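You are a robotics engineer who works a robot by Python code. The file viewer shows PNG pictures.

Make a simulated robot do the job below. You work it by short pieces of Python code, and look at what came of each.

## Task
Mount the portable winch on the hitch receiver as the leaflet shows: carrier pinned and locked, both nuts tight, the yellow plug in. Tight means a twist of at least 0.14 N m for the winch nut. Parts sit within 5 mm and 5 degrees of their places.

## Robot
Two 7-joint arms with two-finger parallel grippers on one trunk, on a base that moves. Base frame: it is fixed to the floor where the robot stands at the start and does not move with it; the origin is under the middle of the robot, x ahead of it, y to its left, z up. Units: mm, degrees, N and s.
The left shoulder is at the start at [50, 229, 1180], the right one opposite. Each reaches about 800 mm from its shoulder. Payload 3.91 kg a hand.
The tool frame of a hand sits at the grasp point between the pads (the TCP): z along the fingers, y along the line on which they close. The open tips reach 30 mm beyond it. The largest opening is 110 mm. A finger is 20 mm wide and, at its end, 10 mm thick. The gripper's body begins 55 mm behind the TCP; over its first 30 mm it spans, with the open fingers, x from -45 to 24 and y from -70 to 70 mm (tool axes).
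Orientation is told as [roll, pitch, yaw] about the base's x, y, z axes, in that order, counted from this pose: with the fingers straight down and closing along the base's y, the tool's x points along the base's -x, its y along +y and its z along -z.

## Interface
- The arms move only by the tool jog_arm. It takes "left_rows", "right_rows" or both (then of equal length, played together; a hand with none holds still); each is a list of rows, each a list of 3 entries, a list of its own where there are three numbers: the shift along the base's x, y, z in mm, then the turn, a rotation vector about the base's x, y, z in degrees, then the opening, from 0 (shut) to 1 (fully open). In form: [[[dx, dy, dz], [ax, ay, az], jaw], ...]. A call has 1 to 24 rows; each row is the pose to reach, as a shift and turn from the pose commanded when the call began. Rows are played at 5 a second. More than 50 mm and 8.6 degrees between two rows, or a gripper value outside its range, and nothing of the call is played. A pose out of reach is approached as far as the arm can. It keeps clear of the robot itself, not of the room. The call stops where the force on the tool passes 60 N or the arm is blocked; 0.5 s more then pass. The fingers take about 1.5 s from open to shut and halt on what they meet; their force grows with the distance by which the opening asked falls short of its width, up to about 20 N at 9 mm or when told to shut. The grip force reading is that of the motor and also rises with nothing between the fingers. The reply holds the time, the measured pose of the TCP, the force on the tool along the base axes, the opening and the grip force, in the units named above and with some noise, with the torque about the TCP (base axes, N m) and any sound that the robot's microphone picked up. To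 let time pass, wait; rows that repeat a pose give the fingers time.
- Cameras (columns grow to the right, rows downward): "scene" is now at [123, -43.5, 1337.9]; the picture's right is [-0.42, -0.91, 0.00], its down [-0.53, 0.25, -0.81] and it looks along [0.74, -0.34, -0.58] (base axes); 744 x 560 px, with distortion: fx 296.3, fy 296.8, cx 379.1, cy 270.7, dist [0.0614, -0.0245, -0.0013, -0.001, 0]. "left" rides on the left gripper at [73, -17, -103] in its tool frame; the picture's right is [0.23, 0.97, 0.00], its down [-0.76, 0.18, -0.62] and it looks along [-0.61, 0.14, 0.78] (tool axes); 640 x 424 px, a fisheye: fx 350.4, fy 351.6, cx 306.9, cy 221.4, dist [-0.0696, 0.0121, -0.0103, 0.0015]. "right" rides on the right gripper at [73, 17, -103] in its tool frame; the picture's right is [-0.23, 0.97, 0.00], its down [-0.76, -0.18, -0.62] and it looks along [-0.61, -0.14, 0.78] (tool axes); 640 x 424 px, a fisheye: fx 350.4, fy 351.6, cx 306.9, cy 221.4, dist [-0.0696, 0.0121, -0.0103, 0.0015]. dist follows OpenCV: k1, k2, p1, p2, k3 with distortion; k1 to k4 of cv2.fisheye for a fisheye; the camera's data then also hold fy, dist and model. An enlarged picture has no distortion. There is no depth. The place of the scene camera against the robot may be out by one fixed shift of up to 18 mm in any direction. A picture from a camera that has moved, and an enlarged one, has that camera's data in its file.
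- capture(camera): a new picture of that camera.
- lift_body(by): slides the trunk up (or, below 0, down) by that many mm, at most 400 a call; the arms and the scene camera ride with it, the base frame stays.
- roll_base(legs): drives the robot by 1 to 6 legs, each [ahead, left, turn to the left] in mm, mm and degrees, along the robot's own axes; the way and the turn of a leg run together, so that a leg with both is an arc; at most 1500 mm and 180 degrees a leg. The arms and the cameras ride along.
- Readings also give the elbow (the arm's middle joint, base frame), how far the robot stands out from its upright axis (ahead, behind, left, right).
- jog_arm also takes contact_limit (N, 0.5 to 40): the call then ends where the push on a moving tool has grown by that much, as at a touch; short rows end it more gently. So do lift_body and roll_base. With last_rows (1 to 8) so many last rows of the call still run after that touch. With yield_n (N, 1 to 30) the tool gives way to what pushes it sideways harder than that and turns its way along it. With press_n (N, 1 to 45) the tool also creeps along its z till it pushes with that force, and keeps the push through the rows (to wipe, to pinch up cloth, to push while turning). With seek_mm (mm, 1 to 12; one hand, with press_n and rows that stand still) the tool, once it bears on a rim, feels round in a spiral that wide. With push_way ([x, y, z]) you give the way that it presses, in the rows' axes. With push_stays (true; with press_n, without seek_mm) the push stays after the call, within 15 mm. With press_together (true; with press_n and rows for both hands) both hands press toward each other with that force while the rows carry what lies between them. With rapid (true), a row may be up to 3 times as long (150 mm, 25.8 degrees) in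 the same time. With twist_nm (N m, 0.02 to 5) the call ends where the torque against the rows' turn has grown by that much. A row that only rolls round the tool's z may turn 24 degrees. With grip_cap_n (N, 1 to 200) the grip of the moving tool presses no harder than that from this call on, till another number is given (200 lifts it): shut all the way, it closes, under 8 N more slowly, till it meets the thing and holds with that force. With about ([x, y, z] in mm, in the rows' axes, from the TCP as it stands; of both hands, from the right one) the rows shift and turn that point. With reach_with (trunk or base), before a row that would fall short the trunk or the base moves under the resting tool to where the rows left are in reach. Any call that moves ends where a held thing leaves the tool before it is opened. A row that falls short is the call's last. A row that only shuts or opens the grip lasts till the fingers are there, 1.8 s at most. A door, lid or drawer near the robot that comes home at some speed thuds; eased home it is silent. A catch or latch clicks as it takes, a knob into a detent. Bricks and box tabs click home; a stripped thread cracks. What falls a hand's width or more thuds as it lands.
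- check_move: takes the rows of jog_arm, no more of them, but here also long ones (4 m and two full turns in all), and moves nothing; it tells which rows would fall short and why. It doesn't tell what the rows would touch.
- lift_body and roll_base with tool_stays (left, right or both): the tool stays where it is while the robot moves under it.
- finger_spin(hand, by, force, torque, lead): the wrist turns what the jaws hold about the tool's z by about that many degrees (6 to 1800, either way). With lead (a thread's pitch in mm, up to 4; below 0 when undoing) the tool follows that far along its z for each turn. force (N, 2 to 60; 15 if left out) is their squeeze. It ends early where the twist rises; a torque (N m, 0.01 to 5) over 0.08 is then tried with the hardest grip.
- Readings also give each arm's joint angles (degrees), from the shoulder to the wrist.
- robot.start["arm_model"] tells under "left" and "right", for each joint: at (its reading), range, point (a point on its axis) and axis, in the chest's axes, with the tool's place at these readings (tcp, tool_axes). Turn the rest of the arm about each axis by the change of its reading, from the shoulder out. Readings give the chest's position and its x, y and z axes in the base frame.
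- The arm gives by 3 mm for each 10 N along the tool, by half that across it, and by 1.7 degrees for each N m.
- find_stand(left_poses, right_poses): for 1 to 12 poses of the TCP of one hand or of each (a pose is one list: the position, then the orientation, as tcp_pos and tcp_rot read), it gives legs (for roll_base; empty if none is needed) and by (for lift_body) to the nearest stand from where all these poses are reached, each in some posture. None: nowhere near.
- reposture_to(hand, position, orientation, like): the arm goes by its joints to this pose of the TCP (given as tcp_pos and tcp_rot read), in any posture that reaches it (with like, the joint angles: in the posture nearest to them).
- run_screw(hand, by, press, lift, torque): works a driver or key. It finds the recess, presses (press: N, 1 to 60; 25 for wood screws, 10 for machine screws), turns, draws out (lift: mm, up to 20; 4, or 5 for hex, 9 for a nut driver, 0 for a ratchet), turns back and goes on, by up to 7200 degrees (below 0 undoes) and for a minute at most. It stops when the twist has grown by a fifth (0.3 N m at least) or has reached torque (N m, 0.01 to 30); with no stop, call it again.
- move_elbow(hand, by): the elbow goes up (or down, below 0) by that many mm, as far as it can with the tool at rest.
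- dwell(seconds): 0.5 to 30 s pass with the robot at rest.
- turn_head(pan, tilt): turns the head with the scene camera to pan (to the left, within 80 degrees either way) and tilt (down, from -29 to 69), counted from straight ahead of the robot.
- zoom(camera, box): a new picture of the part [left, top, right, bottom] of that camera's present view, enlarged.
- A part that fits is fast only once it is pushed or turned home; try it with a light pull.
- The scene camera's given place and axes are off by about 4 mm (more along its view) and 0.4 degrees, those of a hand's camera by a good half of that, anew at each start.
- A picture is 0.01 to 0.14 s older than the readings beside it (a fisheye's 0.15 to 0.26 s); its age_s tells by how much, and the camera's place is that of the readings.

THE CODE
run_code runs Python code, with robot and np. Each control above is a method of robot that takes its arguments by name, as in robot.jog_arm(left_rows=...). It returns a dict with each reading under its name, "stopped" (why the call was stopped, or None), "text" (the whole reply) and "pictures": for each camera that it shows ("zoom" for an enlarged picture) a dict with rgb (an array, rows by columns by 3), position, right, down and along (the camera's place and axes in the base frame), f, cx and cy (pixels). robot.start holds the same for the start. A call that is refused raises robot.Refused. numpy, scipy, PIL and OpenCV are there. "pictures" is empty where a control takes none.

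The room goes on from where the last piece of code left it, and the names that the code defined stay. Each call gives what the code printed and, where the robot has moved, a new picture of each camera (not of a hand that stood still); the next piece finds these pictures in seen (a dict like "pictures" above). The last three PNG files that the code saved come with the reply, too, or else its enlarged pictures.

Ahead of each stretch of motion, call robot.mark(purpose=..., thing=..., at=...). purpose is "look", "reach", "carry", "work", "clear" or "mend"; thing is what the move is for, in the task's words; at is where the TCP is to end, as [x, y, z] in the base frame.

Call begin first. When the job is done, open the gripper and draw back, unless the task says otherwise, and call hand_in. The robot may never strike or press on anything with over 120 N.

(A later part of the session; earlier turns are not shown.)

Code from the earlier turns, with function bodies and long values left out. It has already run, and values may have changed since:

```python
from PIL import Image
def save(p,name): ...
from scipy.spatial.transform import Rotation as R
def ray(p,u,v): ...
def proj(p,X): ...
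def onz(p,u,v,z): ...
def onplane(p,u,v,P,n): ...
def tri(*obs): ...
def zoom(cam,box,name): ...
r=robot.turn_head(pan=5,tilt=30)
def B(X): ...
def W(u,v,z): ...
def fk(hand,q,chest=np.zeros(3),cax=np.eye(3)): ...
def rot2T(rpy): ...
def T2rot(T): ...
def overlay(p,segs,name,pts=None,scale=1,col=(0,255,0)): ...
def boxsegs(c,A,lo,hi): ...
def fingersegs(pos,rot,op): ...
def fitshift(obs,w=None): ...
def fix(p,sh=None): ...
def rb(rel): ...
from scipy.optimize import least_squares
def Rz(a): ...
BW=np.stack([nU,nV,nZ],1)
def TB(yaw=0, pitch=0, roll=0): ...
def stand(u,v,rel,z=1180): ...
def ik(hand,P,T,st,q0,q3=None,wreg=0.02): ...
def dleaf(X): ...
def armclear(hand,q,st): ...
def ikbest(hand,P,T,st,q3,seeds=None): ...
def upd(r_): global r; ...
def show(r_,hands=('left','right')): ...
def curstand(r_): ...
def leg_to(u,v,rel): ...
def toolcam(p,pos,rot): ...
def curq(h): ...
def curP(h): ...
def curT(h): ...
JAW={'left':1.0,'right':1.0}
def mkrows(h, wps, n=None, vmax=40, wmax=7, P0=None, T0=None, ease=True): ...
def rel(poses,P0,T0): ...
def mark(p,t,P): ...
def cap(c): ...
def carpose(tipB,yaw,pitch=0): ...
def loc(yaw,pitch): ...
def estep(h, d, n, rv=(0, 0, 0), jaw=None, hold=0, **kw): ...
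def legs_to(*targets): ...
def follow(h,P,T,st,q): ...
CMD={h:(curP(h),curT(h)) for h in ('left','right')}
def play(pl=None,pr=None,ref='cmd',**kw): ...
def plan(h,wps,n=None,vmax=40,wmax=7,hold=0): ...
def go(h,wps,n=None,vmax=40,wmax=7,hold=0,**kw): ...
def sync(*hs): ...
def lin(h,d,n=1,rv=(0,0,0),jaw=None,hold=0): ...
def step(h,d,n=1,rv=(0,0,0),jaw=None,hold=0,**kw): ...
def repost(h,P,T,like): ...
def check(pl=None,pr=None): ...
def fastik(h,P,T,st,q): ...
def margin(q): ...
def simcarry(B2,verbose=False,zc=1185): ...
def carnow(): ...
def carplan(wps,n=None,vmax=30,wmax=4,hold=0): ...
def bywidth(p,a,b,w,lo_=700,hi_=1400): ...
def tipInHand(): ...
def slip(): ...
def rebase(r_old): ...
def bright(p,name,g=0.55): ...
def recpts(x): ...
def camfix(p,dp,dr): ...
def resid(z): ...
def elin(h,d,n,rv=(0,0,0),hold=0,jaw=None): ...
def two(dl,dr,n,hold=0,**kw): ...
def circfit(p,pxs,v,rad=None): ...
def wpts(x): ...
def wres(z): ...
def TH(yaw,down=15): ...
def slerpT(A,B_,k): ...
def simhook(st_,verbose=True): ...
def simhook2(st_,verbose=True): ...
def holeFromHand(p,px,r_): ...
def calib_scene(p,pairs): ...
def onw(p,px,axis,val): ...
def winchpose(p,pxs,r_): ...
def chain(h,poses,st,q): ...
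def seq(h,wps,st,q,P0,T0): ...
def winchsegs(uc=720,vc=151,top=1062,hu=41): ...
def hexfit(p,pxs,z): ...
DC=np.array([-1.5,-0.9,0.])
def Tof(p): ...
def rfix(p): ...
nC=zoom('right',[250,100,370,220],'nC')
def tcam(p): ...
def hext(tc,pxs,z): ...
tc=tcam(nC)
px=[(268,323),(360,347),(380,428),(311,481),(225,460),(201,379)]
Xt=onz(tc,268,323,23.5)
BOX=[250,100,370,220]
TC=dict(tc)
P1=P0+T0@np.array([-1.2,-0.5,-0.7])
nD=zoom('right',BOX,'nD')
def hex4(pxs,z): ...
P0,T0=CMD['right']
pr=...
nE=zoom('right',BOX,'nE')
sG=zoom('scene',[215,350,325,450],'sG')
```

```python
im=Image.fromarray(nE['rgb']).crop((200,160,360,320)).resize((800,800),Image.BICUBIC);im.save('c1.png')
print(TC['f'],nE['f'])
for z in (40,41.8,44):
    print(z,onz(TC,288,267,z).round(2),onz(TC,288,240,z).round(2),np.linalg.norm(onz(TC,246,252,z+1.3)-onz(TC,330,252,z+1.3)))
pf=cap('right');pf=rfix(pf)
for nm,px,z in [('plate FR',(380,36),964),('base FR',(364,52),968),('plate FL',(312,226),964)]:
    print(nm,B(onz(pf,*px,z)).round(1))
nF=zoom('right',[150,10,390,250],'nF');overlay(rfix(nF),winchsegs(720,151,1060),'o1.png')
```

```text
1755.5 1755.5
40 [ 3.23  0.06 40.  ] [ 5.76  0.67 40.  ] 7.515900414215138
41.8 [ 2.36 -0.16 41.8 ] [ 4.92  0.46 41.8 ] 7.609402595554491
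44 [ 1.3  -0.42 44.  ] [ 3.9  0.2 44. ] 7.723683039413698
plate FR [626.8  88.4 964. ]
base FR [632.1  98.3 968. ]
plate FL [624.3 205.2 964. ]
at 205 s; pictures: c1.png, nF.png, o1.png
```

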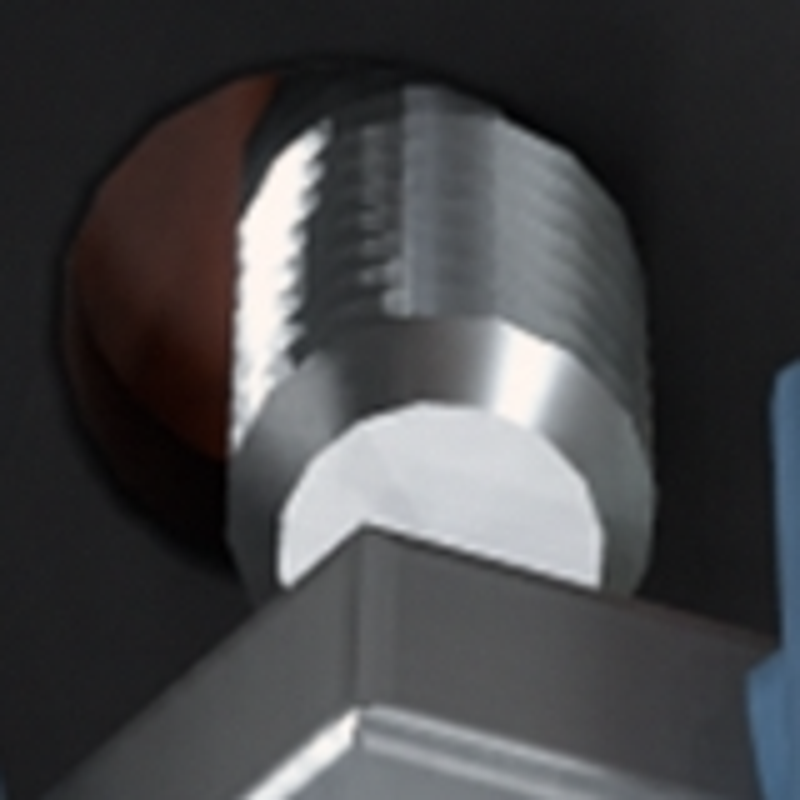

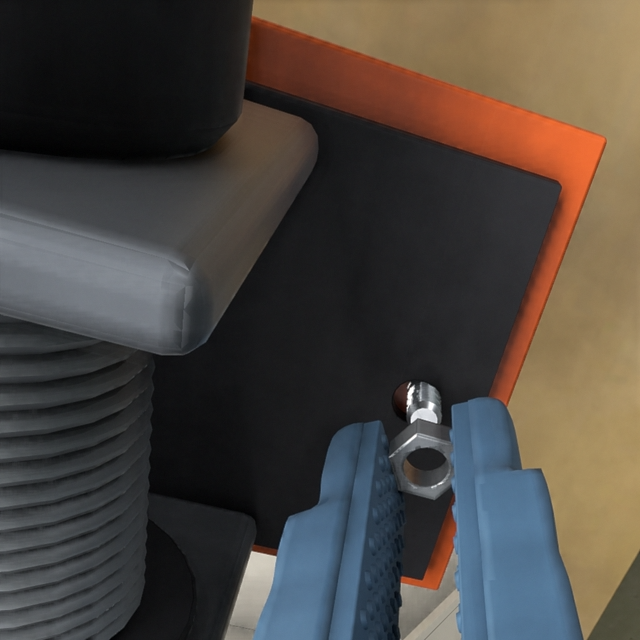

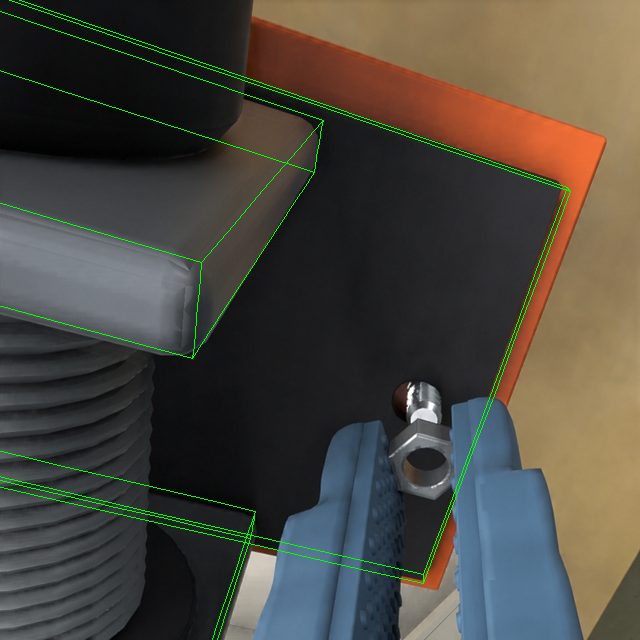

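```python
P0,T0=CMD['right']
dz=[3,6,8,9.2,10.4,11.4,12.4,13.4,14.4,15.4,16.4,17.4]
pr=[(P0+T0@np.array([1.1*min(1,(i+1)/2),-0.2*min(1,(i+1)/2),d]),T0,0.0) for i,d in enumerate(dz)]
play(pr=pr,contact_limit=2.0);show(r,('right',))
nG=zoom('right',BOX,'nG');bright(nG,'nG.png',0.8)
```

```text
stopped: stopped in row 12 (right hand): the force on the tool changed by as much as was asked; the commanded pose now lies on the row's line, as far along as the tool got t 207.9
right B [ 643.52  148.35 1006.2 ] rot [  0.   -0.2 119.6] F [-0.07 -0.53 -0.4 ] M [0.   0.03 0.01] open 12.5 gf 19.6 q [ 112.    4. -103.  114.  106.  -72.  -16.] elb [ 695. -135. 1286.] [420, 152, 133]
base [ 358.35   98.04 1176.1 ] -0.40000000000000036 head [-14.9, 42.0]
  > stopped in row 12 (right hand): the force on the tool changed by as much as was asked; the commanded pose now lies on the row's line, as far along as the tool got
at 208 s; pictures: scene, right, nG.png
```

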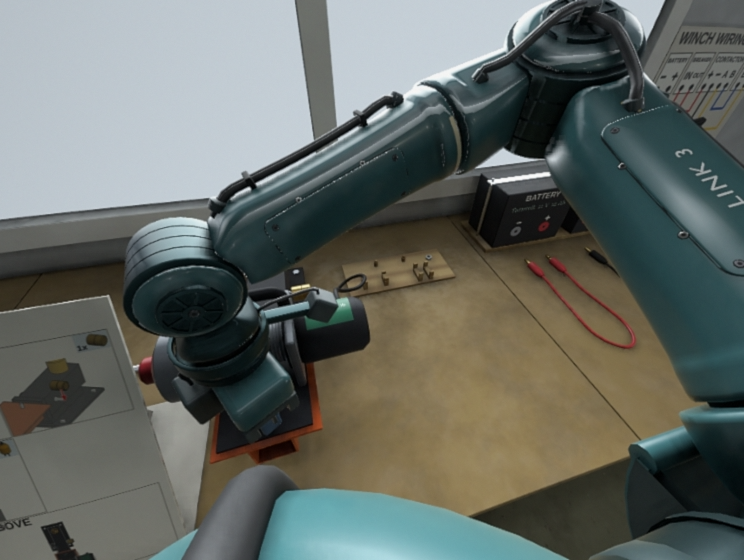

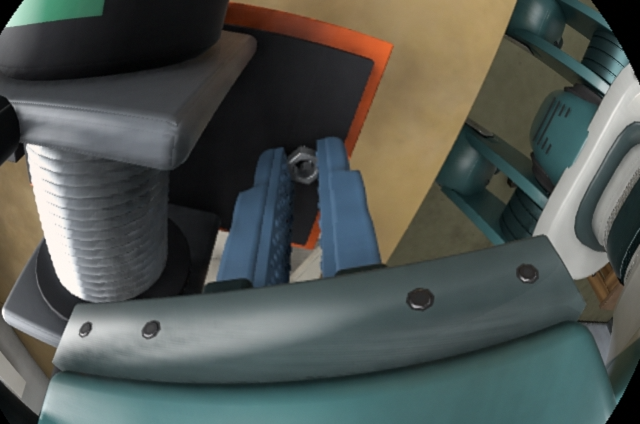

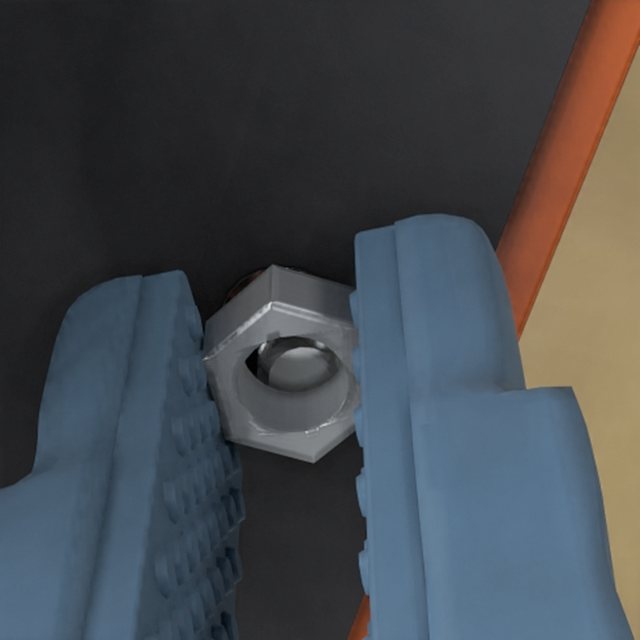

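```python
im=Image.fromarray(nG['rgb']).crop((215,290,375,450)).resize((800,800),Image.BICUBIC)
im=Image.fromarray((255*(np.array(im)/255.)**0.7).astype(np.uint8));im.save('c1.png')
print([B(np.array(p['position'])).round(2) for p in (nE,nF)])
cs=[robot.capture(camera='right')['pictures']['right'] for i in range(5)]
print(np.array([B(np.array(p['position'])) for p in cs]).round(2));print(np.array([p['along'] for p in cs]).round(4))
nH=zoom('right',[150,10,390,250],'nH');overlay(rfix(nH),winchsegs(720,151,1060),'o1.png')
nI=zoom('right',[0,150,260,410],'nI');overlay(rfix(nI),winchsegs(720,151,1060),'o2.png')
```

```text
[array([ 665.04,   76.15, 1126.4 ]), array([ 665.04,   76.15, 1126.4 ])]
[[ 666.05   75.49 1110.  ]
 [ 666.05   75.49 1110.  ]
 [ 666.05   75.49 1110.  ]
 [ 666.05   75.49 1110.  ]
 [ 666.05   75.49 1110.  ]]
[[-0.02  0.62 -0.78]
 [-0.02  0.62 -0.78]
 [-0.02  0.62 -0.78]
 [-0.02  0.62 -0.78]
 [-0.02  0.62 -0.78]]
at 208 s; pictures: o1.png, nI.png, o2.png
```

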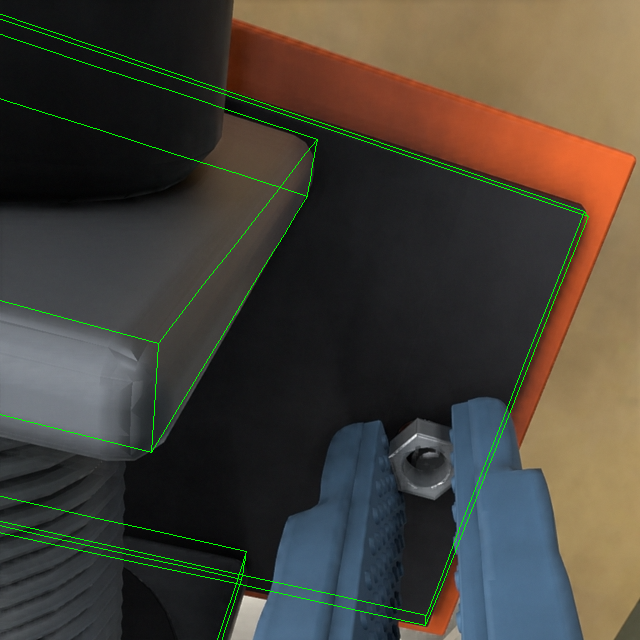

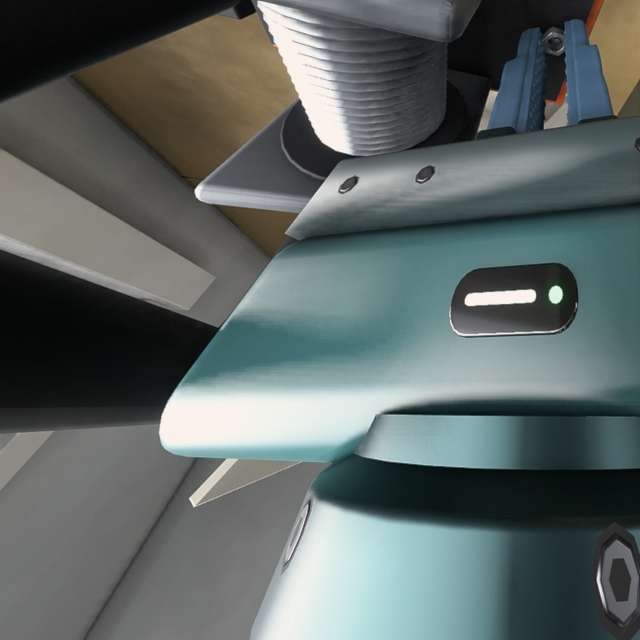

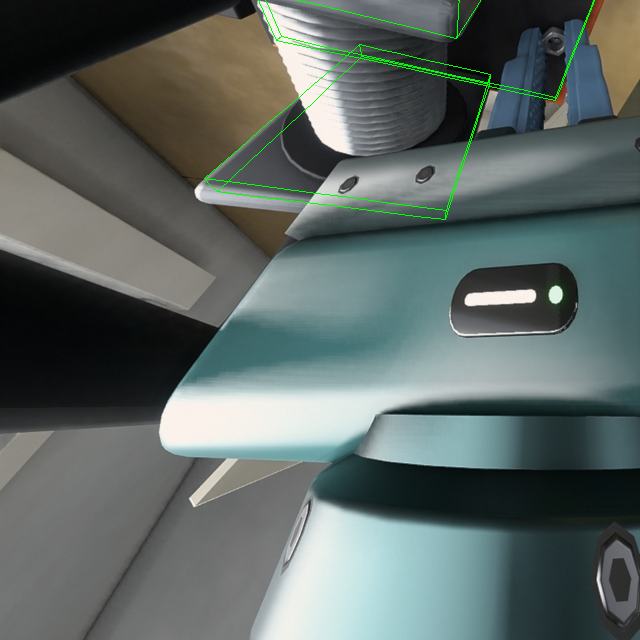

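View /tmp/c1.png

```text
The path /tmp/c1.png does not exist. Please provide a valid path.
```

```python
im=Image.fromarray(nG['rgb']).crop((215,290,375,450)).resize((800,800),Image.BICUBIC)
im=Image.fromarray((255*(np.array(im)/255.)**0.7).astype(np.uint8));im.save('c1.png')
a,b=rfix(nF),rfix(nH)
for nm,pa,pb in [('outer',(187,268),(137,358)),('inner',(181,345),(132,447)),('plateFR',(606,137),(635,157)),('baseFR',(561,185),(585,210)),('plateFL',(440,587),(445,632))]:
    X,e=tri((a,*pa),(b,*pb));print(nm,B(X).round(1),e)
print(np.get_printoptions()['precision'])
```

```text
outer [ 679.1  100.2 1064.5] [0.04 0.04]
inner [ 679.   106.6 1065.1] [0.01 0.01]
plateFR [632.7  86.6 991.1] [0.35 0.35]
baseFR [637.1  94.9 992.2] [0.4 0.4]
plateFL [627.8 194.2 978.9] [0.15 0.15]
2
at 208 s; pictures: c1.png
```

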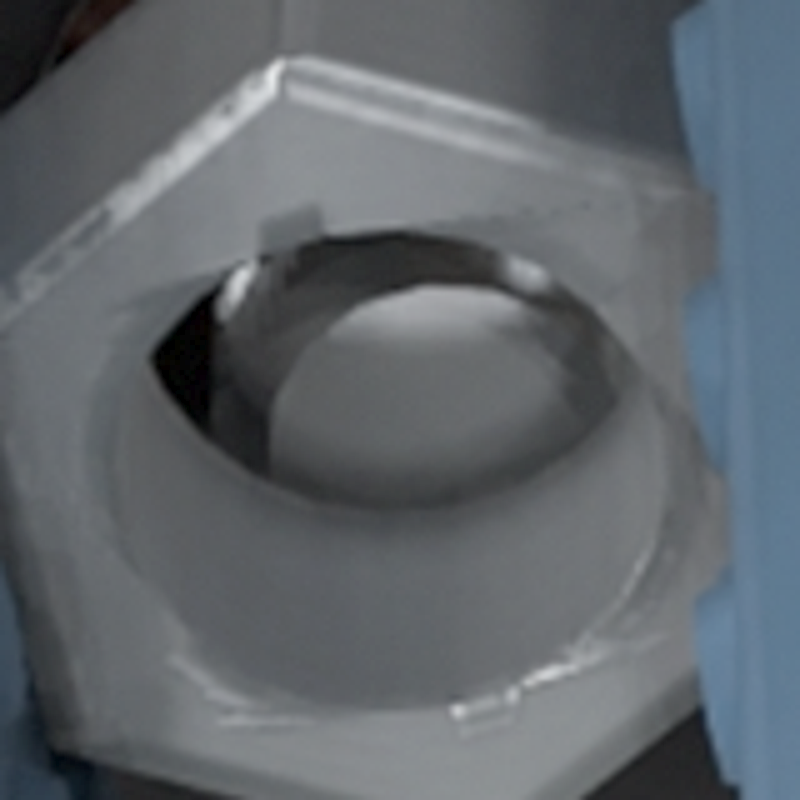

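```python
print('stud',onz(TC,304.5,378,30.4),onz(TC,304.5,378,29.5),'bore',onz(TC,292,345.4,30.4),onz(TC,293,384,24.3))
T0=CMD['right'][1]
a=rfix(nF)
for d in [(1.1,-0.2,16.6),(0.6,-0.2,16.6),(0.6,-0.8,16.6)]:
    b=dict(a);b['position']=a['position']+T0@np.array(d)
    print(d)
    for nm,pa,pb in [('outer',(187,268),(137,358)),('inner',(181,345),(132,447)),('plateFR',(606,137),(635,157)),('baseFR',(561,185),(585,210)),('plateFL',(440,587),(445,632))]:
        X,e=tri((a,*pa),(b,*pb));print('  ',nm,B(X).round(1),e)
```

```text
stud [-2.71  0.16 30.4 ] [-2.21  0.28 29.5 ] bore [ 0.64 -0.16 30.4 ] [ 0.38 -0.11 24.3 ]
(1.1, -0.2, 16.6)
   outer [ 679.5  101.1 1062.2] [0.17 0.17]
   inner [ 679.3  107.5 1063.2] [0.14 0.14]
   plateFR [633.9  86.2 996.3] [0.45 0.45]
   baseFR [637.9  94.3 996.4] [0.53 0.53]
   plateFL [627.2 195.5 977.2] [0.33 0.33]
(0.6, -0.2, 16.6)
   outer [ 678.9  100.4 1064.3] [0.37 0.37]
   inner [ 678.7  106.7 1065. ] [0.33 0.33]
   plateFR [ 635.8   85.9 1003.9] [0.26 0.26]
   baseFR [ 639.9   93.2 1005.5] [0.38 0.38]
   plateFL [628.3 191.9 981.7] [0.36 0.36]
(0.6, -0.8, 16.6)
   outer [ 678.4   99.3 1067.2] [0.18 0.18]
   inner [ 678.4  105.7 1067.2] [0.13 0.13]
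   plateFR [633.4  86.7 993.6] [0.06 0.06]
   baseFR [638.3  94.5 997.2] [0.14 0.14]
   plateFL [628.7 191.6 982.2] [0.06 0.06]
at 208 s; pictures: none, as the robot has not moved
```

```python
obs=[('outer',(187,268),(137,358),None),('inner',(181,345),(132,447),None),('plateFR',(606,137),(635,157),960),('baseFR',(561,185),(585,210),964),('plateFL',(440,587),(445,632),960)]
def mk(x):
    b=camfix(a,T0@(np.array([1.1,-0.2,16.6])+x[:3]),x[3:6]);return b
def f(x):
    b=mk(x);e=list(x[:2]/1.0)+[x[2]/0.4]+list(x[3:6]/0.15)
    for i,(nm,pa,pb,z) in enumerate(obs):
        X=onz(a,*pa,x[6+i]);e+=list((proj(b,X[None])[0]-pb)/1.5)
        if z: e.append((x[6+i]-z)/2)
    return e
s=least_squares(f,np.r_[np.zeros(6),1060,1060,960,964,960]);print(s.x.round(2),s.cost);print(np.sqrt(np.diag(np.linalg.inv(s.jac.T@s.jac))).round(2))
print(B(onz(a,187,268,s.x[6])),B(onz(a,181,345,s.x[7])))
```

```text
[  -0.51   -0.92    0.65   -0.19   -0.24    0.1  1066.44 1065.95  960.36  964.44  960.92] 7.183144009218185
[0.24 0.32 0.35 0.12 0.11 0.13 2.37 2.02 1.96 1.95 1.93]
[ 678.75   99.52 1066.44] [ 678.83  106.23 1065.95]
at 208 s; pictures: none, as the robot has not moved
```

```python
P0,T0=CMD['right']
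pr=[(P0+T0@np.array(d),T0,0.0) for d in [(-1.0,0.1,-0.6),(-3.2,0.3,-0.6),(-3.2,0.3,0.2),(-3.2,0.3,1.0),(-3.2,0.3,1.8),(-3.2,0.3,2.6),(-3.2,0.3,3.4),(-3.2,0.3,4.2)]]
play(pr=pr,contact_limit=3.0);show(r,('right',));print(r['text'][-900:])
nG2=zoom('right',BOX,'nG2');bright(nG2,'nG2.png',0.7)
```

```text
stopped: stopped in row 8 (right hand): the force on the tool changed by as much as was asked; the commanded pose now lies on the row's line, as far along as the tool got t 210.2
right B [ 642.94  150.17 1006.1 ] rot [ -0.1  -0.3 119.6] F [-0.18  0.68  1.4 ] M [ 0.07 -0.02 -0.02] open 12.5 gf 19.7 q [ 111.    4. -103.  113.  106.  -72.  -15.] elb [ 695. -132. 1285.] [417, 151, 131]
base [ 358.35   98.04 1176.1 ] -0.40000000000000036 head [-14.9, 42.0]
  > stopped in row 8 (right hand): the force on the tool changed by as much as was asked; the commanded pose now lies on the row's line, as far along as the tool got
0.1
left_joint angles: [96.0, 112.0, -66.1, 123.9, -74.6, 115.1, 135.4]
left_elbow: [456.6, 523.5, 1176.1]
right_tcp_pos: [660.0, -17.9, 1006.1]
right_tcp_rot: [-0.1, -0.3, 104.9]
right_contact_force: [0.0, 0.7, 1.4]
right_moment: [0.06, -0.04, -0.02]
right_opening: 12.5
right_gripper_force: 19.7
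right_joint angles: [111.3, 3.5, -102.8, 113.4, 105.8, -71.5, -14.9]
right_elbow: [638.3, -304.3, 1285.3]
right joints allow a turn about the tool's z of: [220.0, -160.0]
trunk travel left (down, up): [-396.0, 107.0]
robot x, y, heading: [371.5, 3.9, -15.1]
stands out: [406.0, 295.0, 582.0, 295.0]
chest position: [369.4, 3.4, 1176.1]
chest axes: [[0.966, -0.2586, 0.0], [0.2586, 0.966, 0.0], [0.0, 0.0, 1.0]]
head pan, tilt: [-14.9, 42.0]
stopped in row 8 (right hand): the force on the tool changed by as much as was asked; the commanded pose now lies on the row's line, as far along as the tool got
at 210 s; pictures: scene, nG2.png
```

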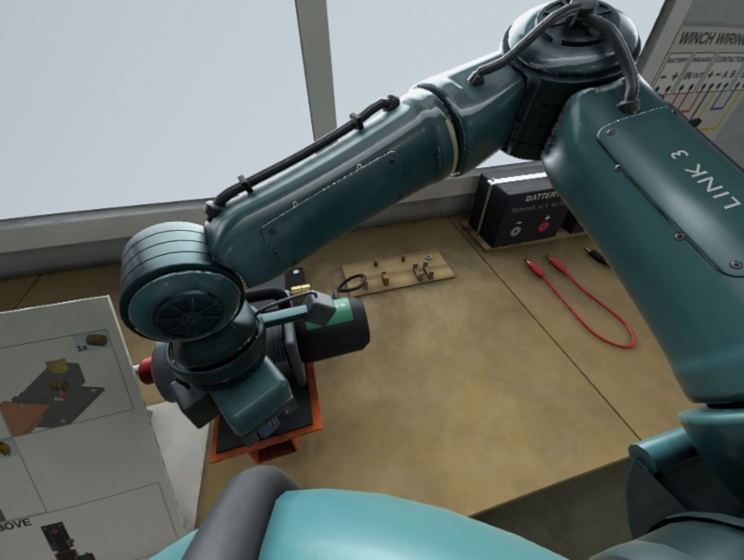

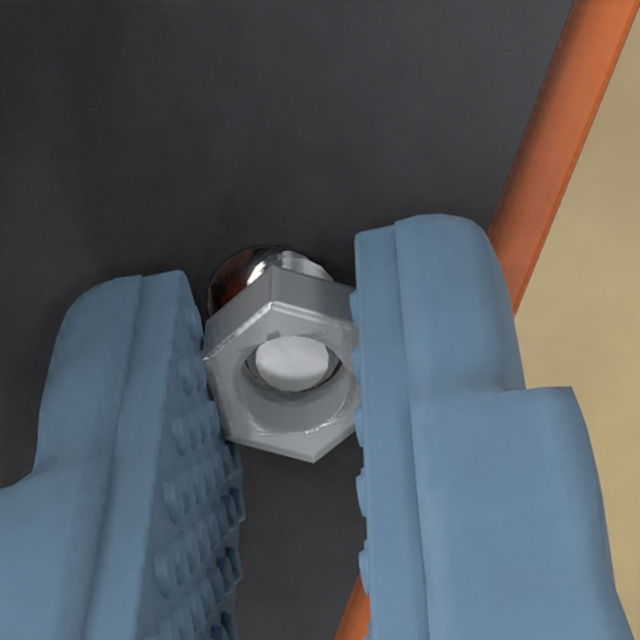

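```python
def crop(p,box,name,s=800,g=0.7):
    im=Image.fromarray(p['rgb']).crop(box).resize((s,int(s*(box[3]-box[1])/(box[2]-box[0]))),Image.BICUBIC)
    Image.fromarray((255*(np.array(im)/255.)**g).astype(np.uint8)).save(name)
crop(nG2,(195,230,395,470),'c1.png')
nJ=zoom('right',[280,140,330,190],'nJ');bright(nJ,'nJ.png',0.7)
print(onz(TC,292,359,30.4),onz(TC,292,359,28.4))
```

```text
[-0.64 -0.46 30.4 ] [ 0.45 -0.19 28.4 ]
at 210 s; pictures: c1.png, nJ.png
```

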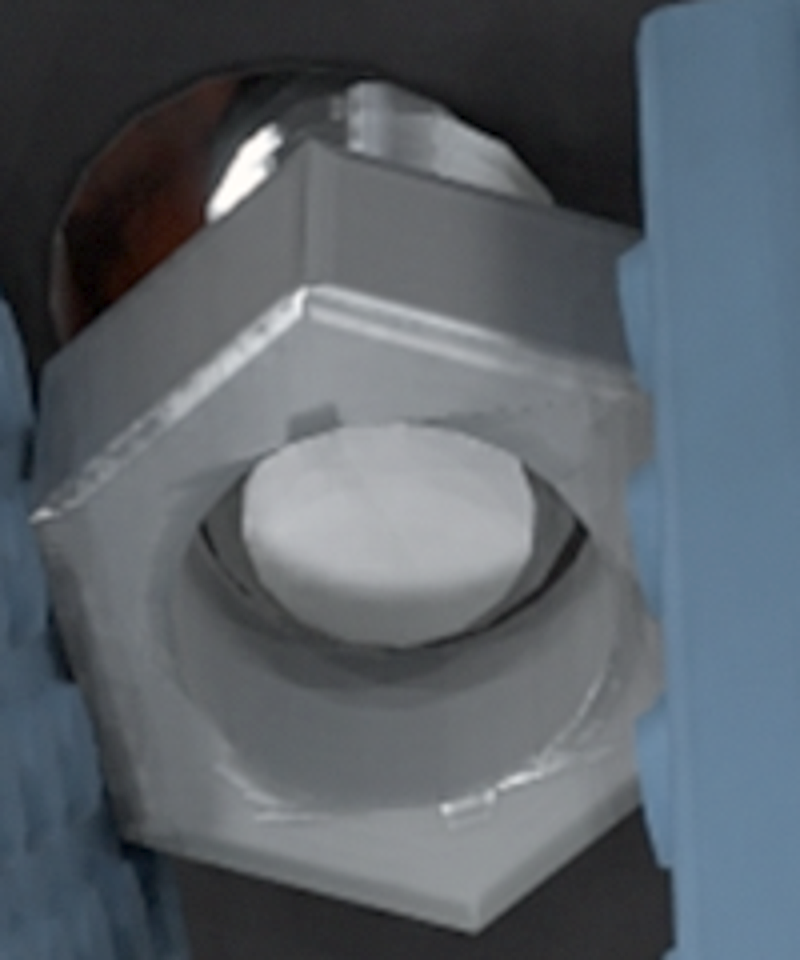

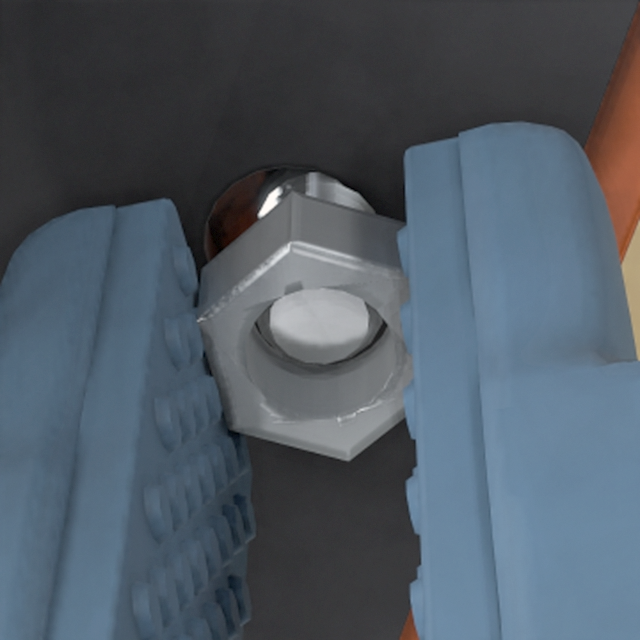

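```python
P0,T0=CMD['right'];print(B(P0))
P1=P0+T0@np.array([-0.9,-0.3,0]);T1=TB(98)
up=np.array([0,0,1.])
pr=[(P0*0.5+P1*0.5+up*1.5,T0,0.0),(P1+up*1.5,slerpT(T0,T1,0.33),0.0),(P1+up*1.5,slerpT(T0,T1,0.67),0.0),(P1+up*1.5,T1,0.0)]
pr+=[(P1-up*d,T1,0.0) for d in (-1.0,0,1,2,3,4,5,6,7)]
play(pr=pr,contact_limit=3.0);show(r,('right',))
nG3=zoom('right',BOX,'nG3');bright(nG3,'nG3.png',0.7)
```

```text
[ 642.94  150.17 1006.1 ]
stopped: stopped in row 11 (right hand): the force on the tool changed by as much as was asked; the commanded pose now lies on the row's line, as far along as the tool got t 212.8
right B [ 643.38  151.63 1002.8 ] rot [ 0.   0.4 98.2] F [ 0.12  0.34 -0.3 ] M [ 0.   -0.05  0.02] open 12.5 gf 20.1 q [ 112.    3. -104.  113.  107.  -70.    6.] elb [ 694. -129. 1290.] [415, 148, 129]
base [ 358.35   98.04 1176.1 ] -0.40000000000000036 head [-14.9, 42.0]
  > stopped in row 11 (right hand): the force on the tool changed by as much as was asked; the commanded pose now lies on the row's line, as far along as the tool got
at 213 s; pictures: scene, right, nG3.png
```

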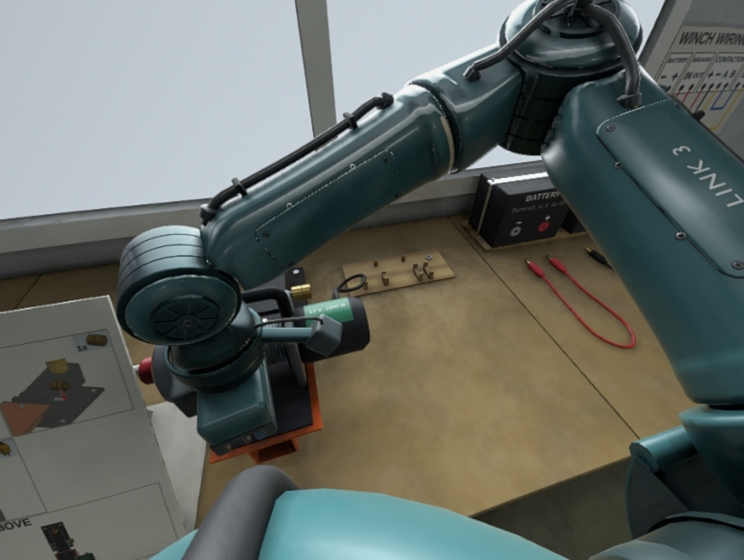

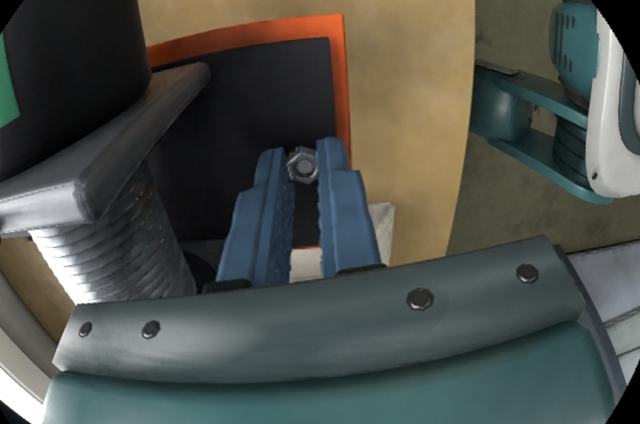

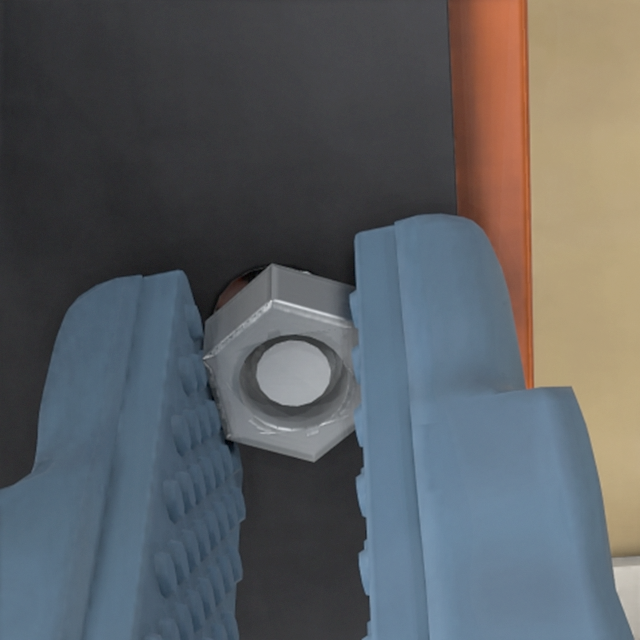

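```python
for z in (56,58,60,62): print(z,onz(TC,282,177,z).round(2),onz(TC,300,179,z).round(2))
mark('work','first nut',curP('right'))
P0,T0=CMD['right']
pr=[(P0,T0,0.0)]*2+[(P0,R.from_rotvec([0,0,-np.radians(a)]).as_matrix()@T0,0.0) for a in (3,8,13,17,20,20,20,20)]
play(pr=pr,press_n=4);show(r,('right',));print(r['text'][:200])
nG4=zoom('right',BOX,'nG4');bright(nG4,'nG4.png',0.7)
```

```text
56 [ 4.78 -0.24 56.  ] [ 4.19  1.39 56.  ]
58 [ 3.94 -0.46 58.  ] [ 3.34  1.19 58.  ]
60 [ 3.09 -0.68 60.  ] [ 2.48  0.99 60.  ]
62 [ 2.24 -0.91 62.  ] [ 1.62  0.79 62.  ]
stopped: None t 215.0
right B [ 643.72  151.51 1002.6 ] rot [-0.1  0.1 78.1] F [ 1.76 -1.19  3.1 ] M [-0.   -0.1  -0.01] open 12.5 gf 19.7 q [ 114.    2. -105.  113.  108.  -69.   26.] elb [ 693. -127. 1296.] [417, 148, 129]
base [ 358.35   98.04 1176.1 ] -0.40000000000000036 head [-14.9, 41.9]
t: 215.0
left_tcp_pos: [701.0, 403.7, 1117.9]
left_tcp_rot: [0.3, -0.1, -74.5]
left_contact_force: [0.5, -0.1, -0.8]
left_mean force: [0.09, -0.02, 0.09]
left_moment: [-0.01, 0.03, -0.01]
left_opening
at 215 s; pictures: scene, right, nG4.png
```

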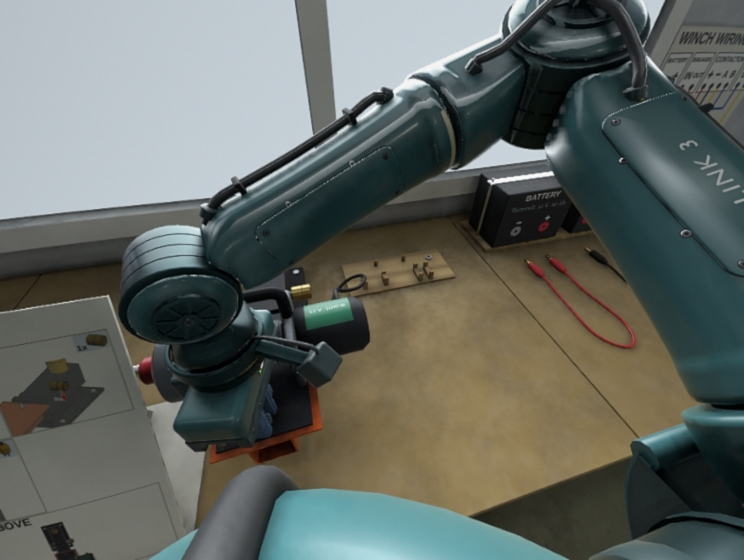

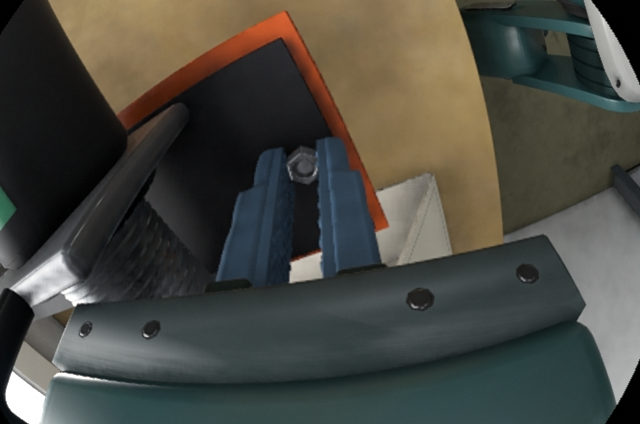

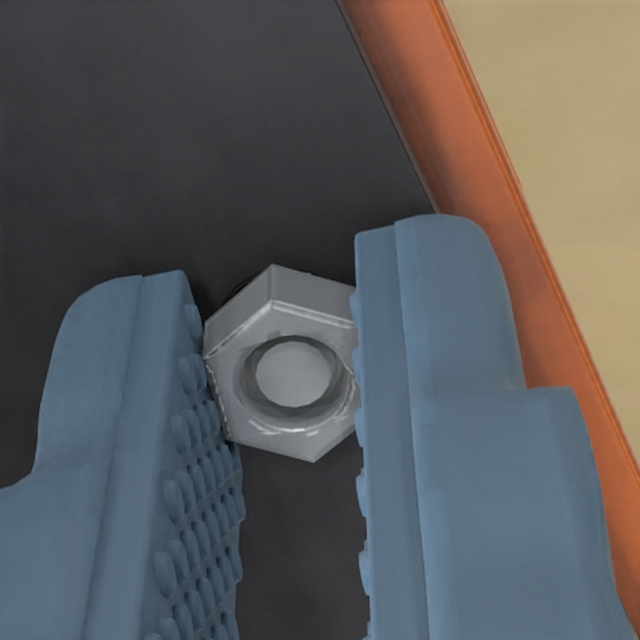

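```python
print(B(CMD['right'][0]))
P0,T0=CMD['right']
pr=[(P0+up*d,T0,0.0) for d in (1.2,2.2,2.2,2.2,2.2)]
play(pr=pr);show(r,('right',));print([ (k,r[k]) for k in r if 'mean' in k])
nG5=zoom('right',BOX,'nG5');bright(nG5,'nG5.png',0.7)
```

```text
[ 643.38  151.63 1002.8 ]
stopped: None t 216.1
right B [ 643.72  151.51 1002.7 ] rot [-0.1  0.1 78.1] F [ 2.82 -0.91 -2.6 ] M [-0.06 -0.11  0.03] open 12.5 gf 19.8 q [ 114.    2. -105.  113.  108.  -69.   26.] elb [ 693. -127. 1294.] [416, 147, 128]
base [ 358.35   98.04 1176.1 ] -0.40000000000000036 head [-14.9, 42.0]
[('left_mean force', [-0.18, -0.14, -0.12]), ('right_mean force', [2.52, -1.14, -2.51])]
at 216 s; pictures: scene, nG5.png
```

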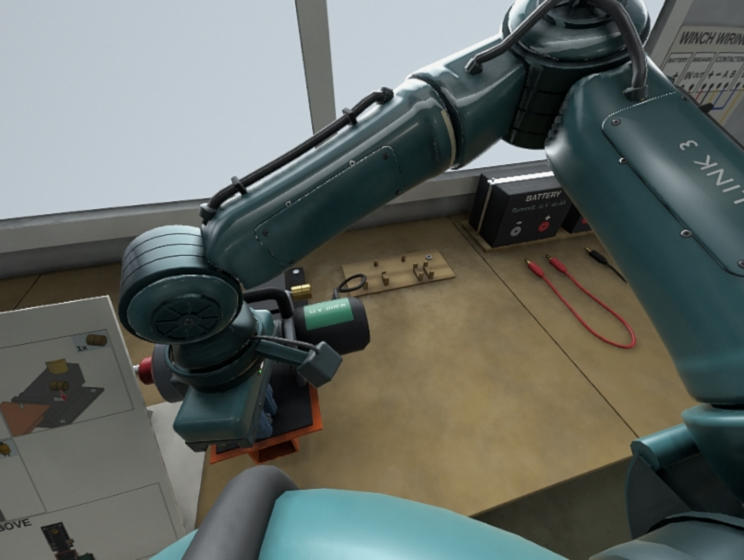

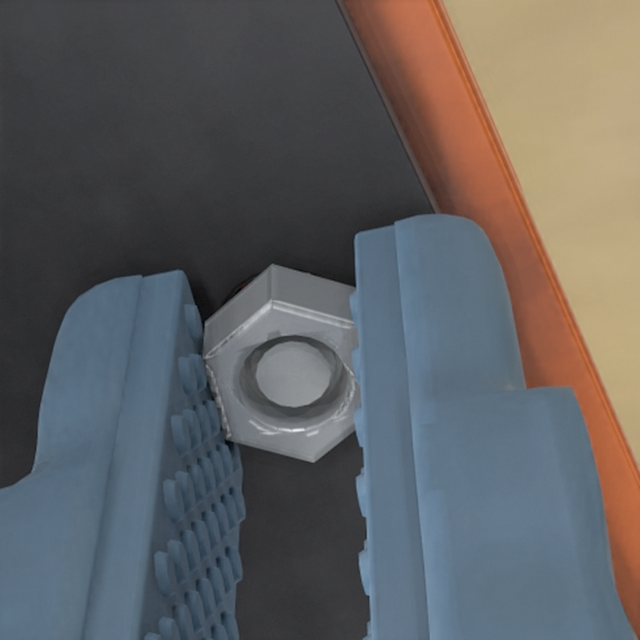

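```python
pf=cap('right');tf=toolcam(pf,curP('right'),r['right_tcp_rot']);tf['position']=tf['position']+DC
for q in [(76,305),(546,236)]: print('rail corner',onz(tf,*q,-55).round(1))
def boxpts(lo,hi,d=2.0):
    ax=[np.linspace(a,b,max(2,int((b-a)/d)+1)) for a,b in zip(lo,hi)];out=[]
    for i in range(3):
        for v in (lo[i],hi[i]):
            g=list(ax);g[i]=np.array([v]);out.append(np.stack(np.meshgrid(*g,indexing='ij'),-1).reshape(-1,3))
    return np.vstack(out)
BODY=np.vstack([boxpts((-24,-60.5,-105),(24,60.5,-55),1.5),boxpts((-46,-20,-115),(-24,20,-72),3),boxpts((62,0,-130),(105,34,-88),4)])
def FING(op): return np.vstack([boxpts((-10,s*op/2 if s>0 else -op/2-10,10),(10,op/2+10 if s>0 else -op/2,30),1.5) for s in (1,-1)]+[boxpts((-10,-op/2-15,-55),(10,op/2+15,10),3)])
def sdbox(X,lo,hi):
    c=(np.array(lo)+hi)/2;h=(np.array(hi)-lo)/2;q=np.abs(X-c)-h
    return np.linalg.norm(np.maximum(q,0),axis=1)+np.minimum(q.max(1),0)
def sdcylv(X,u,z,rad,v0,v1):
    q=np.c_[np.hypot(X[:,0]-u,X[:,2]-z)-rad,np.abs(X[:,1]-(v0+v1)/2)-(v1-v0)/2]
    return np.linalg.norm(np.maximum(q,0),axis=1)+np.minimum(q.max(1),0)
WN=dict(u=720.3,v=152.3,zb=964.6,top=1061.1,za=1017.5)
def sdwinch(X):
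    u,v,zb,top,za=[WN[k] for k in ('u','v','zb','top','za')]
    d={'plateR':sdbox(X,(u-41.5,v-50,zb),(u+41.5,v-41,top)),'plateL':sdbox(X,(u-41.5,v+41,zb),(u+41.5,v+50,top)),
       'drum':sdcylv(X,u,za,30,v-41,v+41),'flR':sdcylv(X,u,za,39,v-41,v-36),'flL':sdcylv(X,u,za,39,v+36,v+41),
       'motor':sdcylv(X,u,za,35,v-142,v-50),'gear':sdcylv(X,u,za,41,v+50,v+90),'handle':sdbox(X,(u-7.5,v-53,1092),(u+7.5,v+53,1108)),
       'postR':sdbox(X,(u-7.5,v-53,top),(u+7.5,v-38,1100)),'postL':sdbox(X,(u-7.5,v+38,top),(u+7.5,v+53,1100)),
       'base':sdbox(X,(u-90,v-52,zb-4),(u+90,v+52,zb)),'collar':sdbox(X,(816,152-38,899),(831,152+38,973.5)),'recv':sdbox(X,(816,120,899),(1016,184,968.5)),'socket':sdbox(X,(959,131,960),(1003,175,1008))}
    return {k:float(x.min()) for k,x in d.items()}
def clear(P,T,op=21):
    Pb=B(P);Tb=BW.T@T
    a=sdwinch(Pb+BODY@Tb.T);b=sdwinch(Pb+FING(op)@Tb.T)
    ka=min(a,key=a.get);kb=min(b,key=b.get);return (round(a[ka],1),ka),(round(b[kb],1),kb)
def Rlean(al): return R.from_rotvec(BW@np.array([0,-np.radians(al),0])).as_matrix()   # al>0: wrist toward -u
def upose(S,zn,al,yaw,ov=4.0):
    T=Rlean(al)@TB(yaw);G=W(S[0],S[1],zn-ov/2);return G-T[:,2]*(30-ov/2),T
SF=(643.6,151.1)
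print(B(upose(SF,978,10,0)[0]))
for zn in (978,976.5,975,973.5,972.3,971):
    for al in (4,6,8,10,12,14):
        cs=[clear(*upose(SF,zn-0.6,al,y,3.7)) for y in range(-60,121,10)]
        print(zn,al,min(c[0] for c in cs),min(c[1] for c in cs),end=' | ')
    print()
```

```text
rail corner [ 20.8 -65.3 -55. ]
rail corner [ 18.8  58.8 -55. ]
[ 638.74  151.1  1003.57]
978 4 (0.3, 'plateL') (8.1, 'base') | 978 6 (1.8, 'plateL') (7.6, 'base') | 978 8 (3.3, 'plateR') (7.1, 'base') | 978 10 (5.0, 'plateL') (6.6, 'base') | 978 12 (6.9, 'plateR') (6.1, 'base') | 978 14 (9.5, 'plateR') (5.6, 'base') | 
976.5 4 (-1.2, 'plateR') (6.6, 'base') | 976.5 6 (0.3, 'plateL') (6.2, 'base') | 976.5 8 (1.9, 'plateL') (5.7, 'base') | 976.5 10 (3.5, 'plateR') (5.1, 'base') | 976.5 12 (5.5, 'plateR') (4.6, 'base') | 976.5 14 (8.3, 'plateR') (4.1, 'base') | 
975 4 (-2.5, 'plateR') (5.2, 'base') | 975 6 (-1.1, 'plateL') (4.7, 'base') | 975 8 (0.4, 'plateL') (4.2, 'base') | 975 10 (2.1, 'plateR') (3.7, 'base') | 975 12 (4.3, 'plateR') (3.2, 'base') | 975 14 (7.3, 'plateR') (2.6, 'base') | 
973.5 4 (-3.6, 'plateR') (3.7, 'base') | 973.5 6 (-2.4, 'plateR') (3.2, 'base') | 973.5 8 (-1.0, 'plateR') (2.7, 'base') | 973.5 10 (0.7, 'plateR') (2.2, 'base') | 973.5 12 (3.2, 'plateR') (1.7, 'base') | 973.5 14 (6.5, 'plateR') (1.2, 'base') | 
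972.3 4 (-3.6, 'plateR') (2.5, 'base') | 972.3 6 (-3.4, 'plateR') (2.0, 'base') | 972.3 8 (-1.9, 'plateR') (1.5, 'base') | 972.3 10 (-0.5, 'plateR') (1.0, 'base') | 972.3 12 (2.7, 'plateR') (0.5, 'base') | 972.3 14 (6.1, 'plateR') (0.0, 'base') | 
971 4 (-3.6, 'plateR') (1.2, 'base') | 971 6 (-3.4, 'plateR') (0.7, 'base') | 971 8 (-1.9, 'plateR') (0.2, 'base') | 971 10 (-0.6, 'plateR') (-0.2, 'base') | 971 12 (2.6, 'plateR') (-0.6, 'base') | 971 14 (5.8, 'plateR') (-1.0, 'base') |
at 216 s; pictures: none, as the robot has not moved
```

```python
OFF=BW@np.array([0.1,0,1.5])
CMD['right']=(CMD['right'][0],TB(78.1))
JO,JC=20.5/110,8.0/110
def prof(total,vmax=23.5,a0=10,a1=5):
    # eased steps of a roll
    n=2
    while True:
        n+=1
        w=np.ones(n);w[0]=0.55;w[-1]=0.3;w[-2]=0.75 if n>3 else 1
        s=abs(total)*w/w.sum()
        if s.max()<=vmax: return np.sign(total)*np.cumsum(s)
def up_(S,zn,al,yaw,ov=4.0):
    P,T=upose(S,zn,al,yaw,ov);return P+OFF,T
def short(r):
    F=np.array(r['right_contact_force'])@BW;M=np.array(r['right_moment'])@BW
    return 't%.1f B%s F%s M%s open %.1f gf %.1f q7 %d %s'%(r['t'],B(curP('right')).round(1),F.round(1),M.round(2),r['right_opening'],r['right_gripper_force'],curq('right')[6],r['stopped'] or '')
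zn=978.35;al=9;yaw=78.1
P0,T0=CMD['right'];P1,T1=up_(SF,zn,al,yaw)
pr=[(P0,T0,JO),((P0+P1)/2,slerpT(T0,T1,0.5),JO),(P1,T1,JO),(P1,T1,JO),(P1,T1,JC)]
play(pr=pr);print(short(r))
nK=zoom('right',BOX,'nK');bright(nK,'nK.png',0.7)
```

```text
t218.1 B[ 638.   150.6 1003.2] F[ 3.1 -0.9  1.4] M[-0.03  0.03  0.05] open 13.0 gf 9.6 q7 34
at 218 s; pictures: scene, right, nK.png
```

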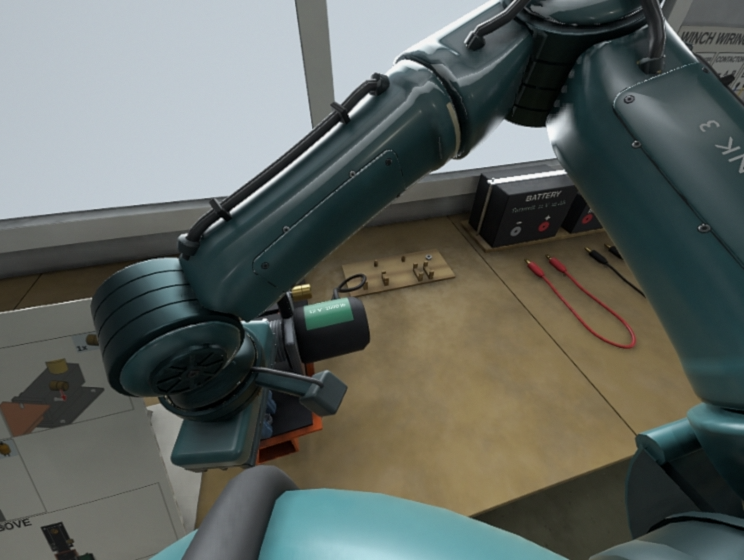

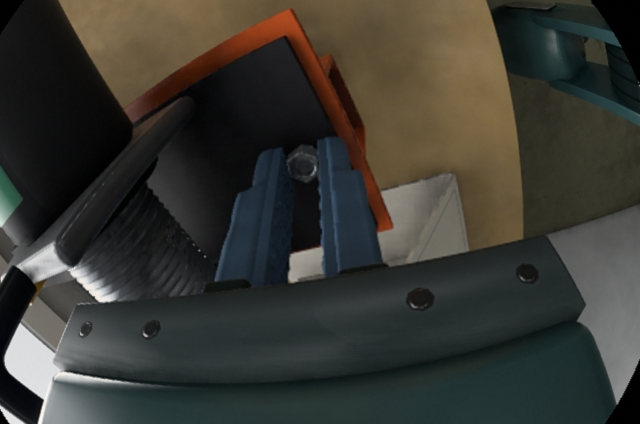

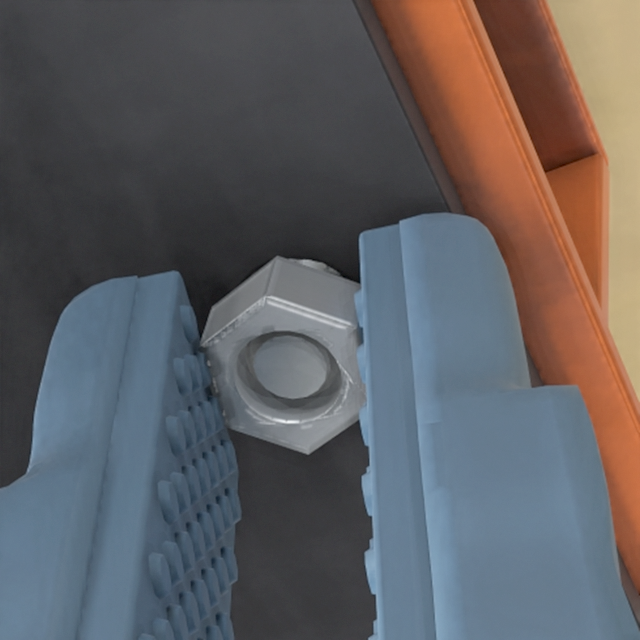

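```python
def rollrows(P,al,y0,y1,jaw,vmax=23.5):
    return [(P,Rlean(al)@TB(y0+d),jaw) for d in prof(y1-y0,vmax)]
P1,T1=CMD['right']
pr=rollrows(P1,al,yaw,-60,JC,16)
print(len(pr),check(pr=pr))
play(pr=pr,twist_nm=0.2);print(short(r));print(curq('right'))
nK=zoom('right',BOX,'nK');bright(nK,'nK.png',0.7)
```

```text
11 every row is in reach
t220.8 B[ 638.4  150.3 1002.9] F[ 3.2 -2.6  0.5] M[-0.09 -0.06 -0.03] open 13.0 gf 8.6 q7 169 
[ 131.2   -4.9 -114.4  118.2  110.5  -53.4  169.3]
at 221 s; pictures: scene, right, nK.png
```

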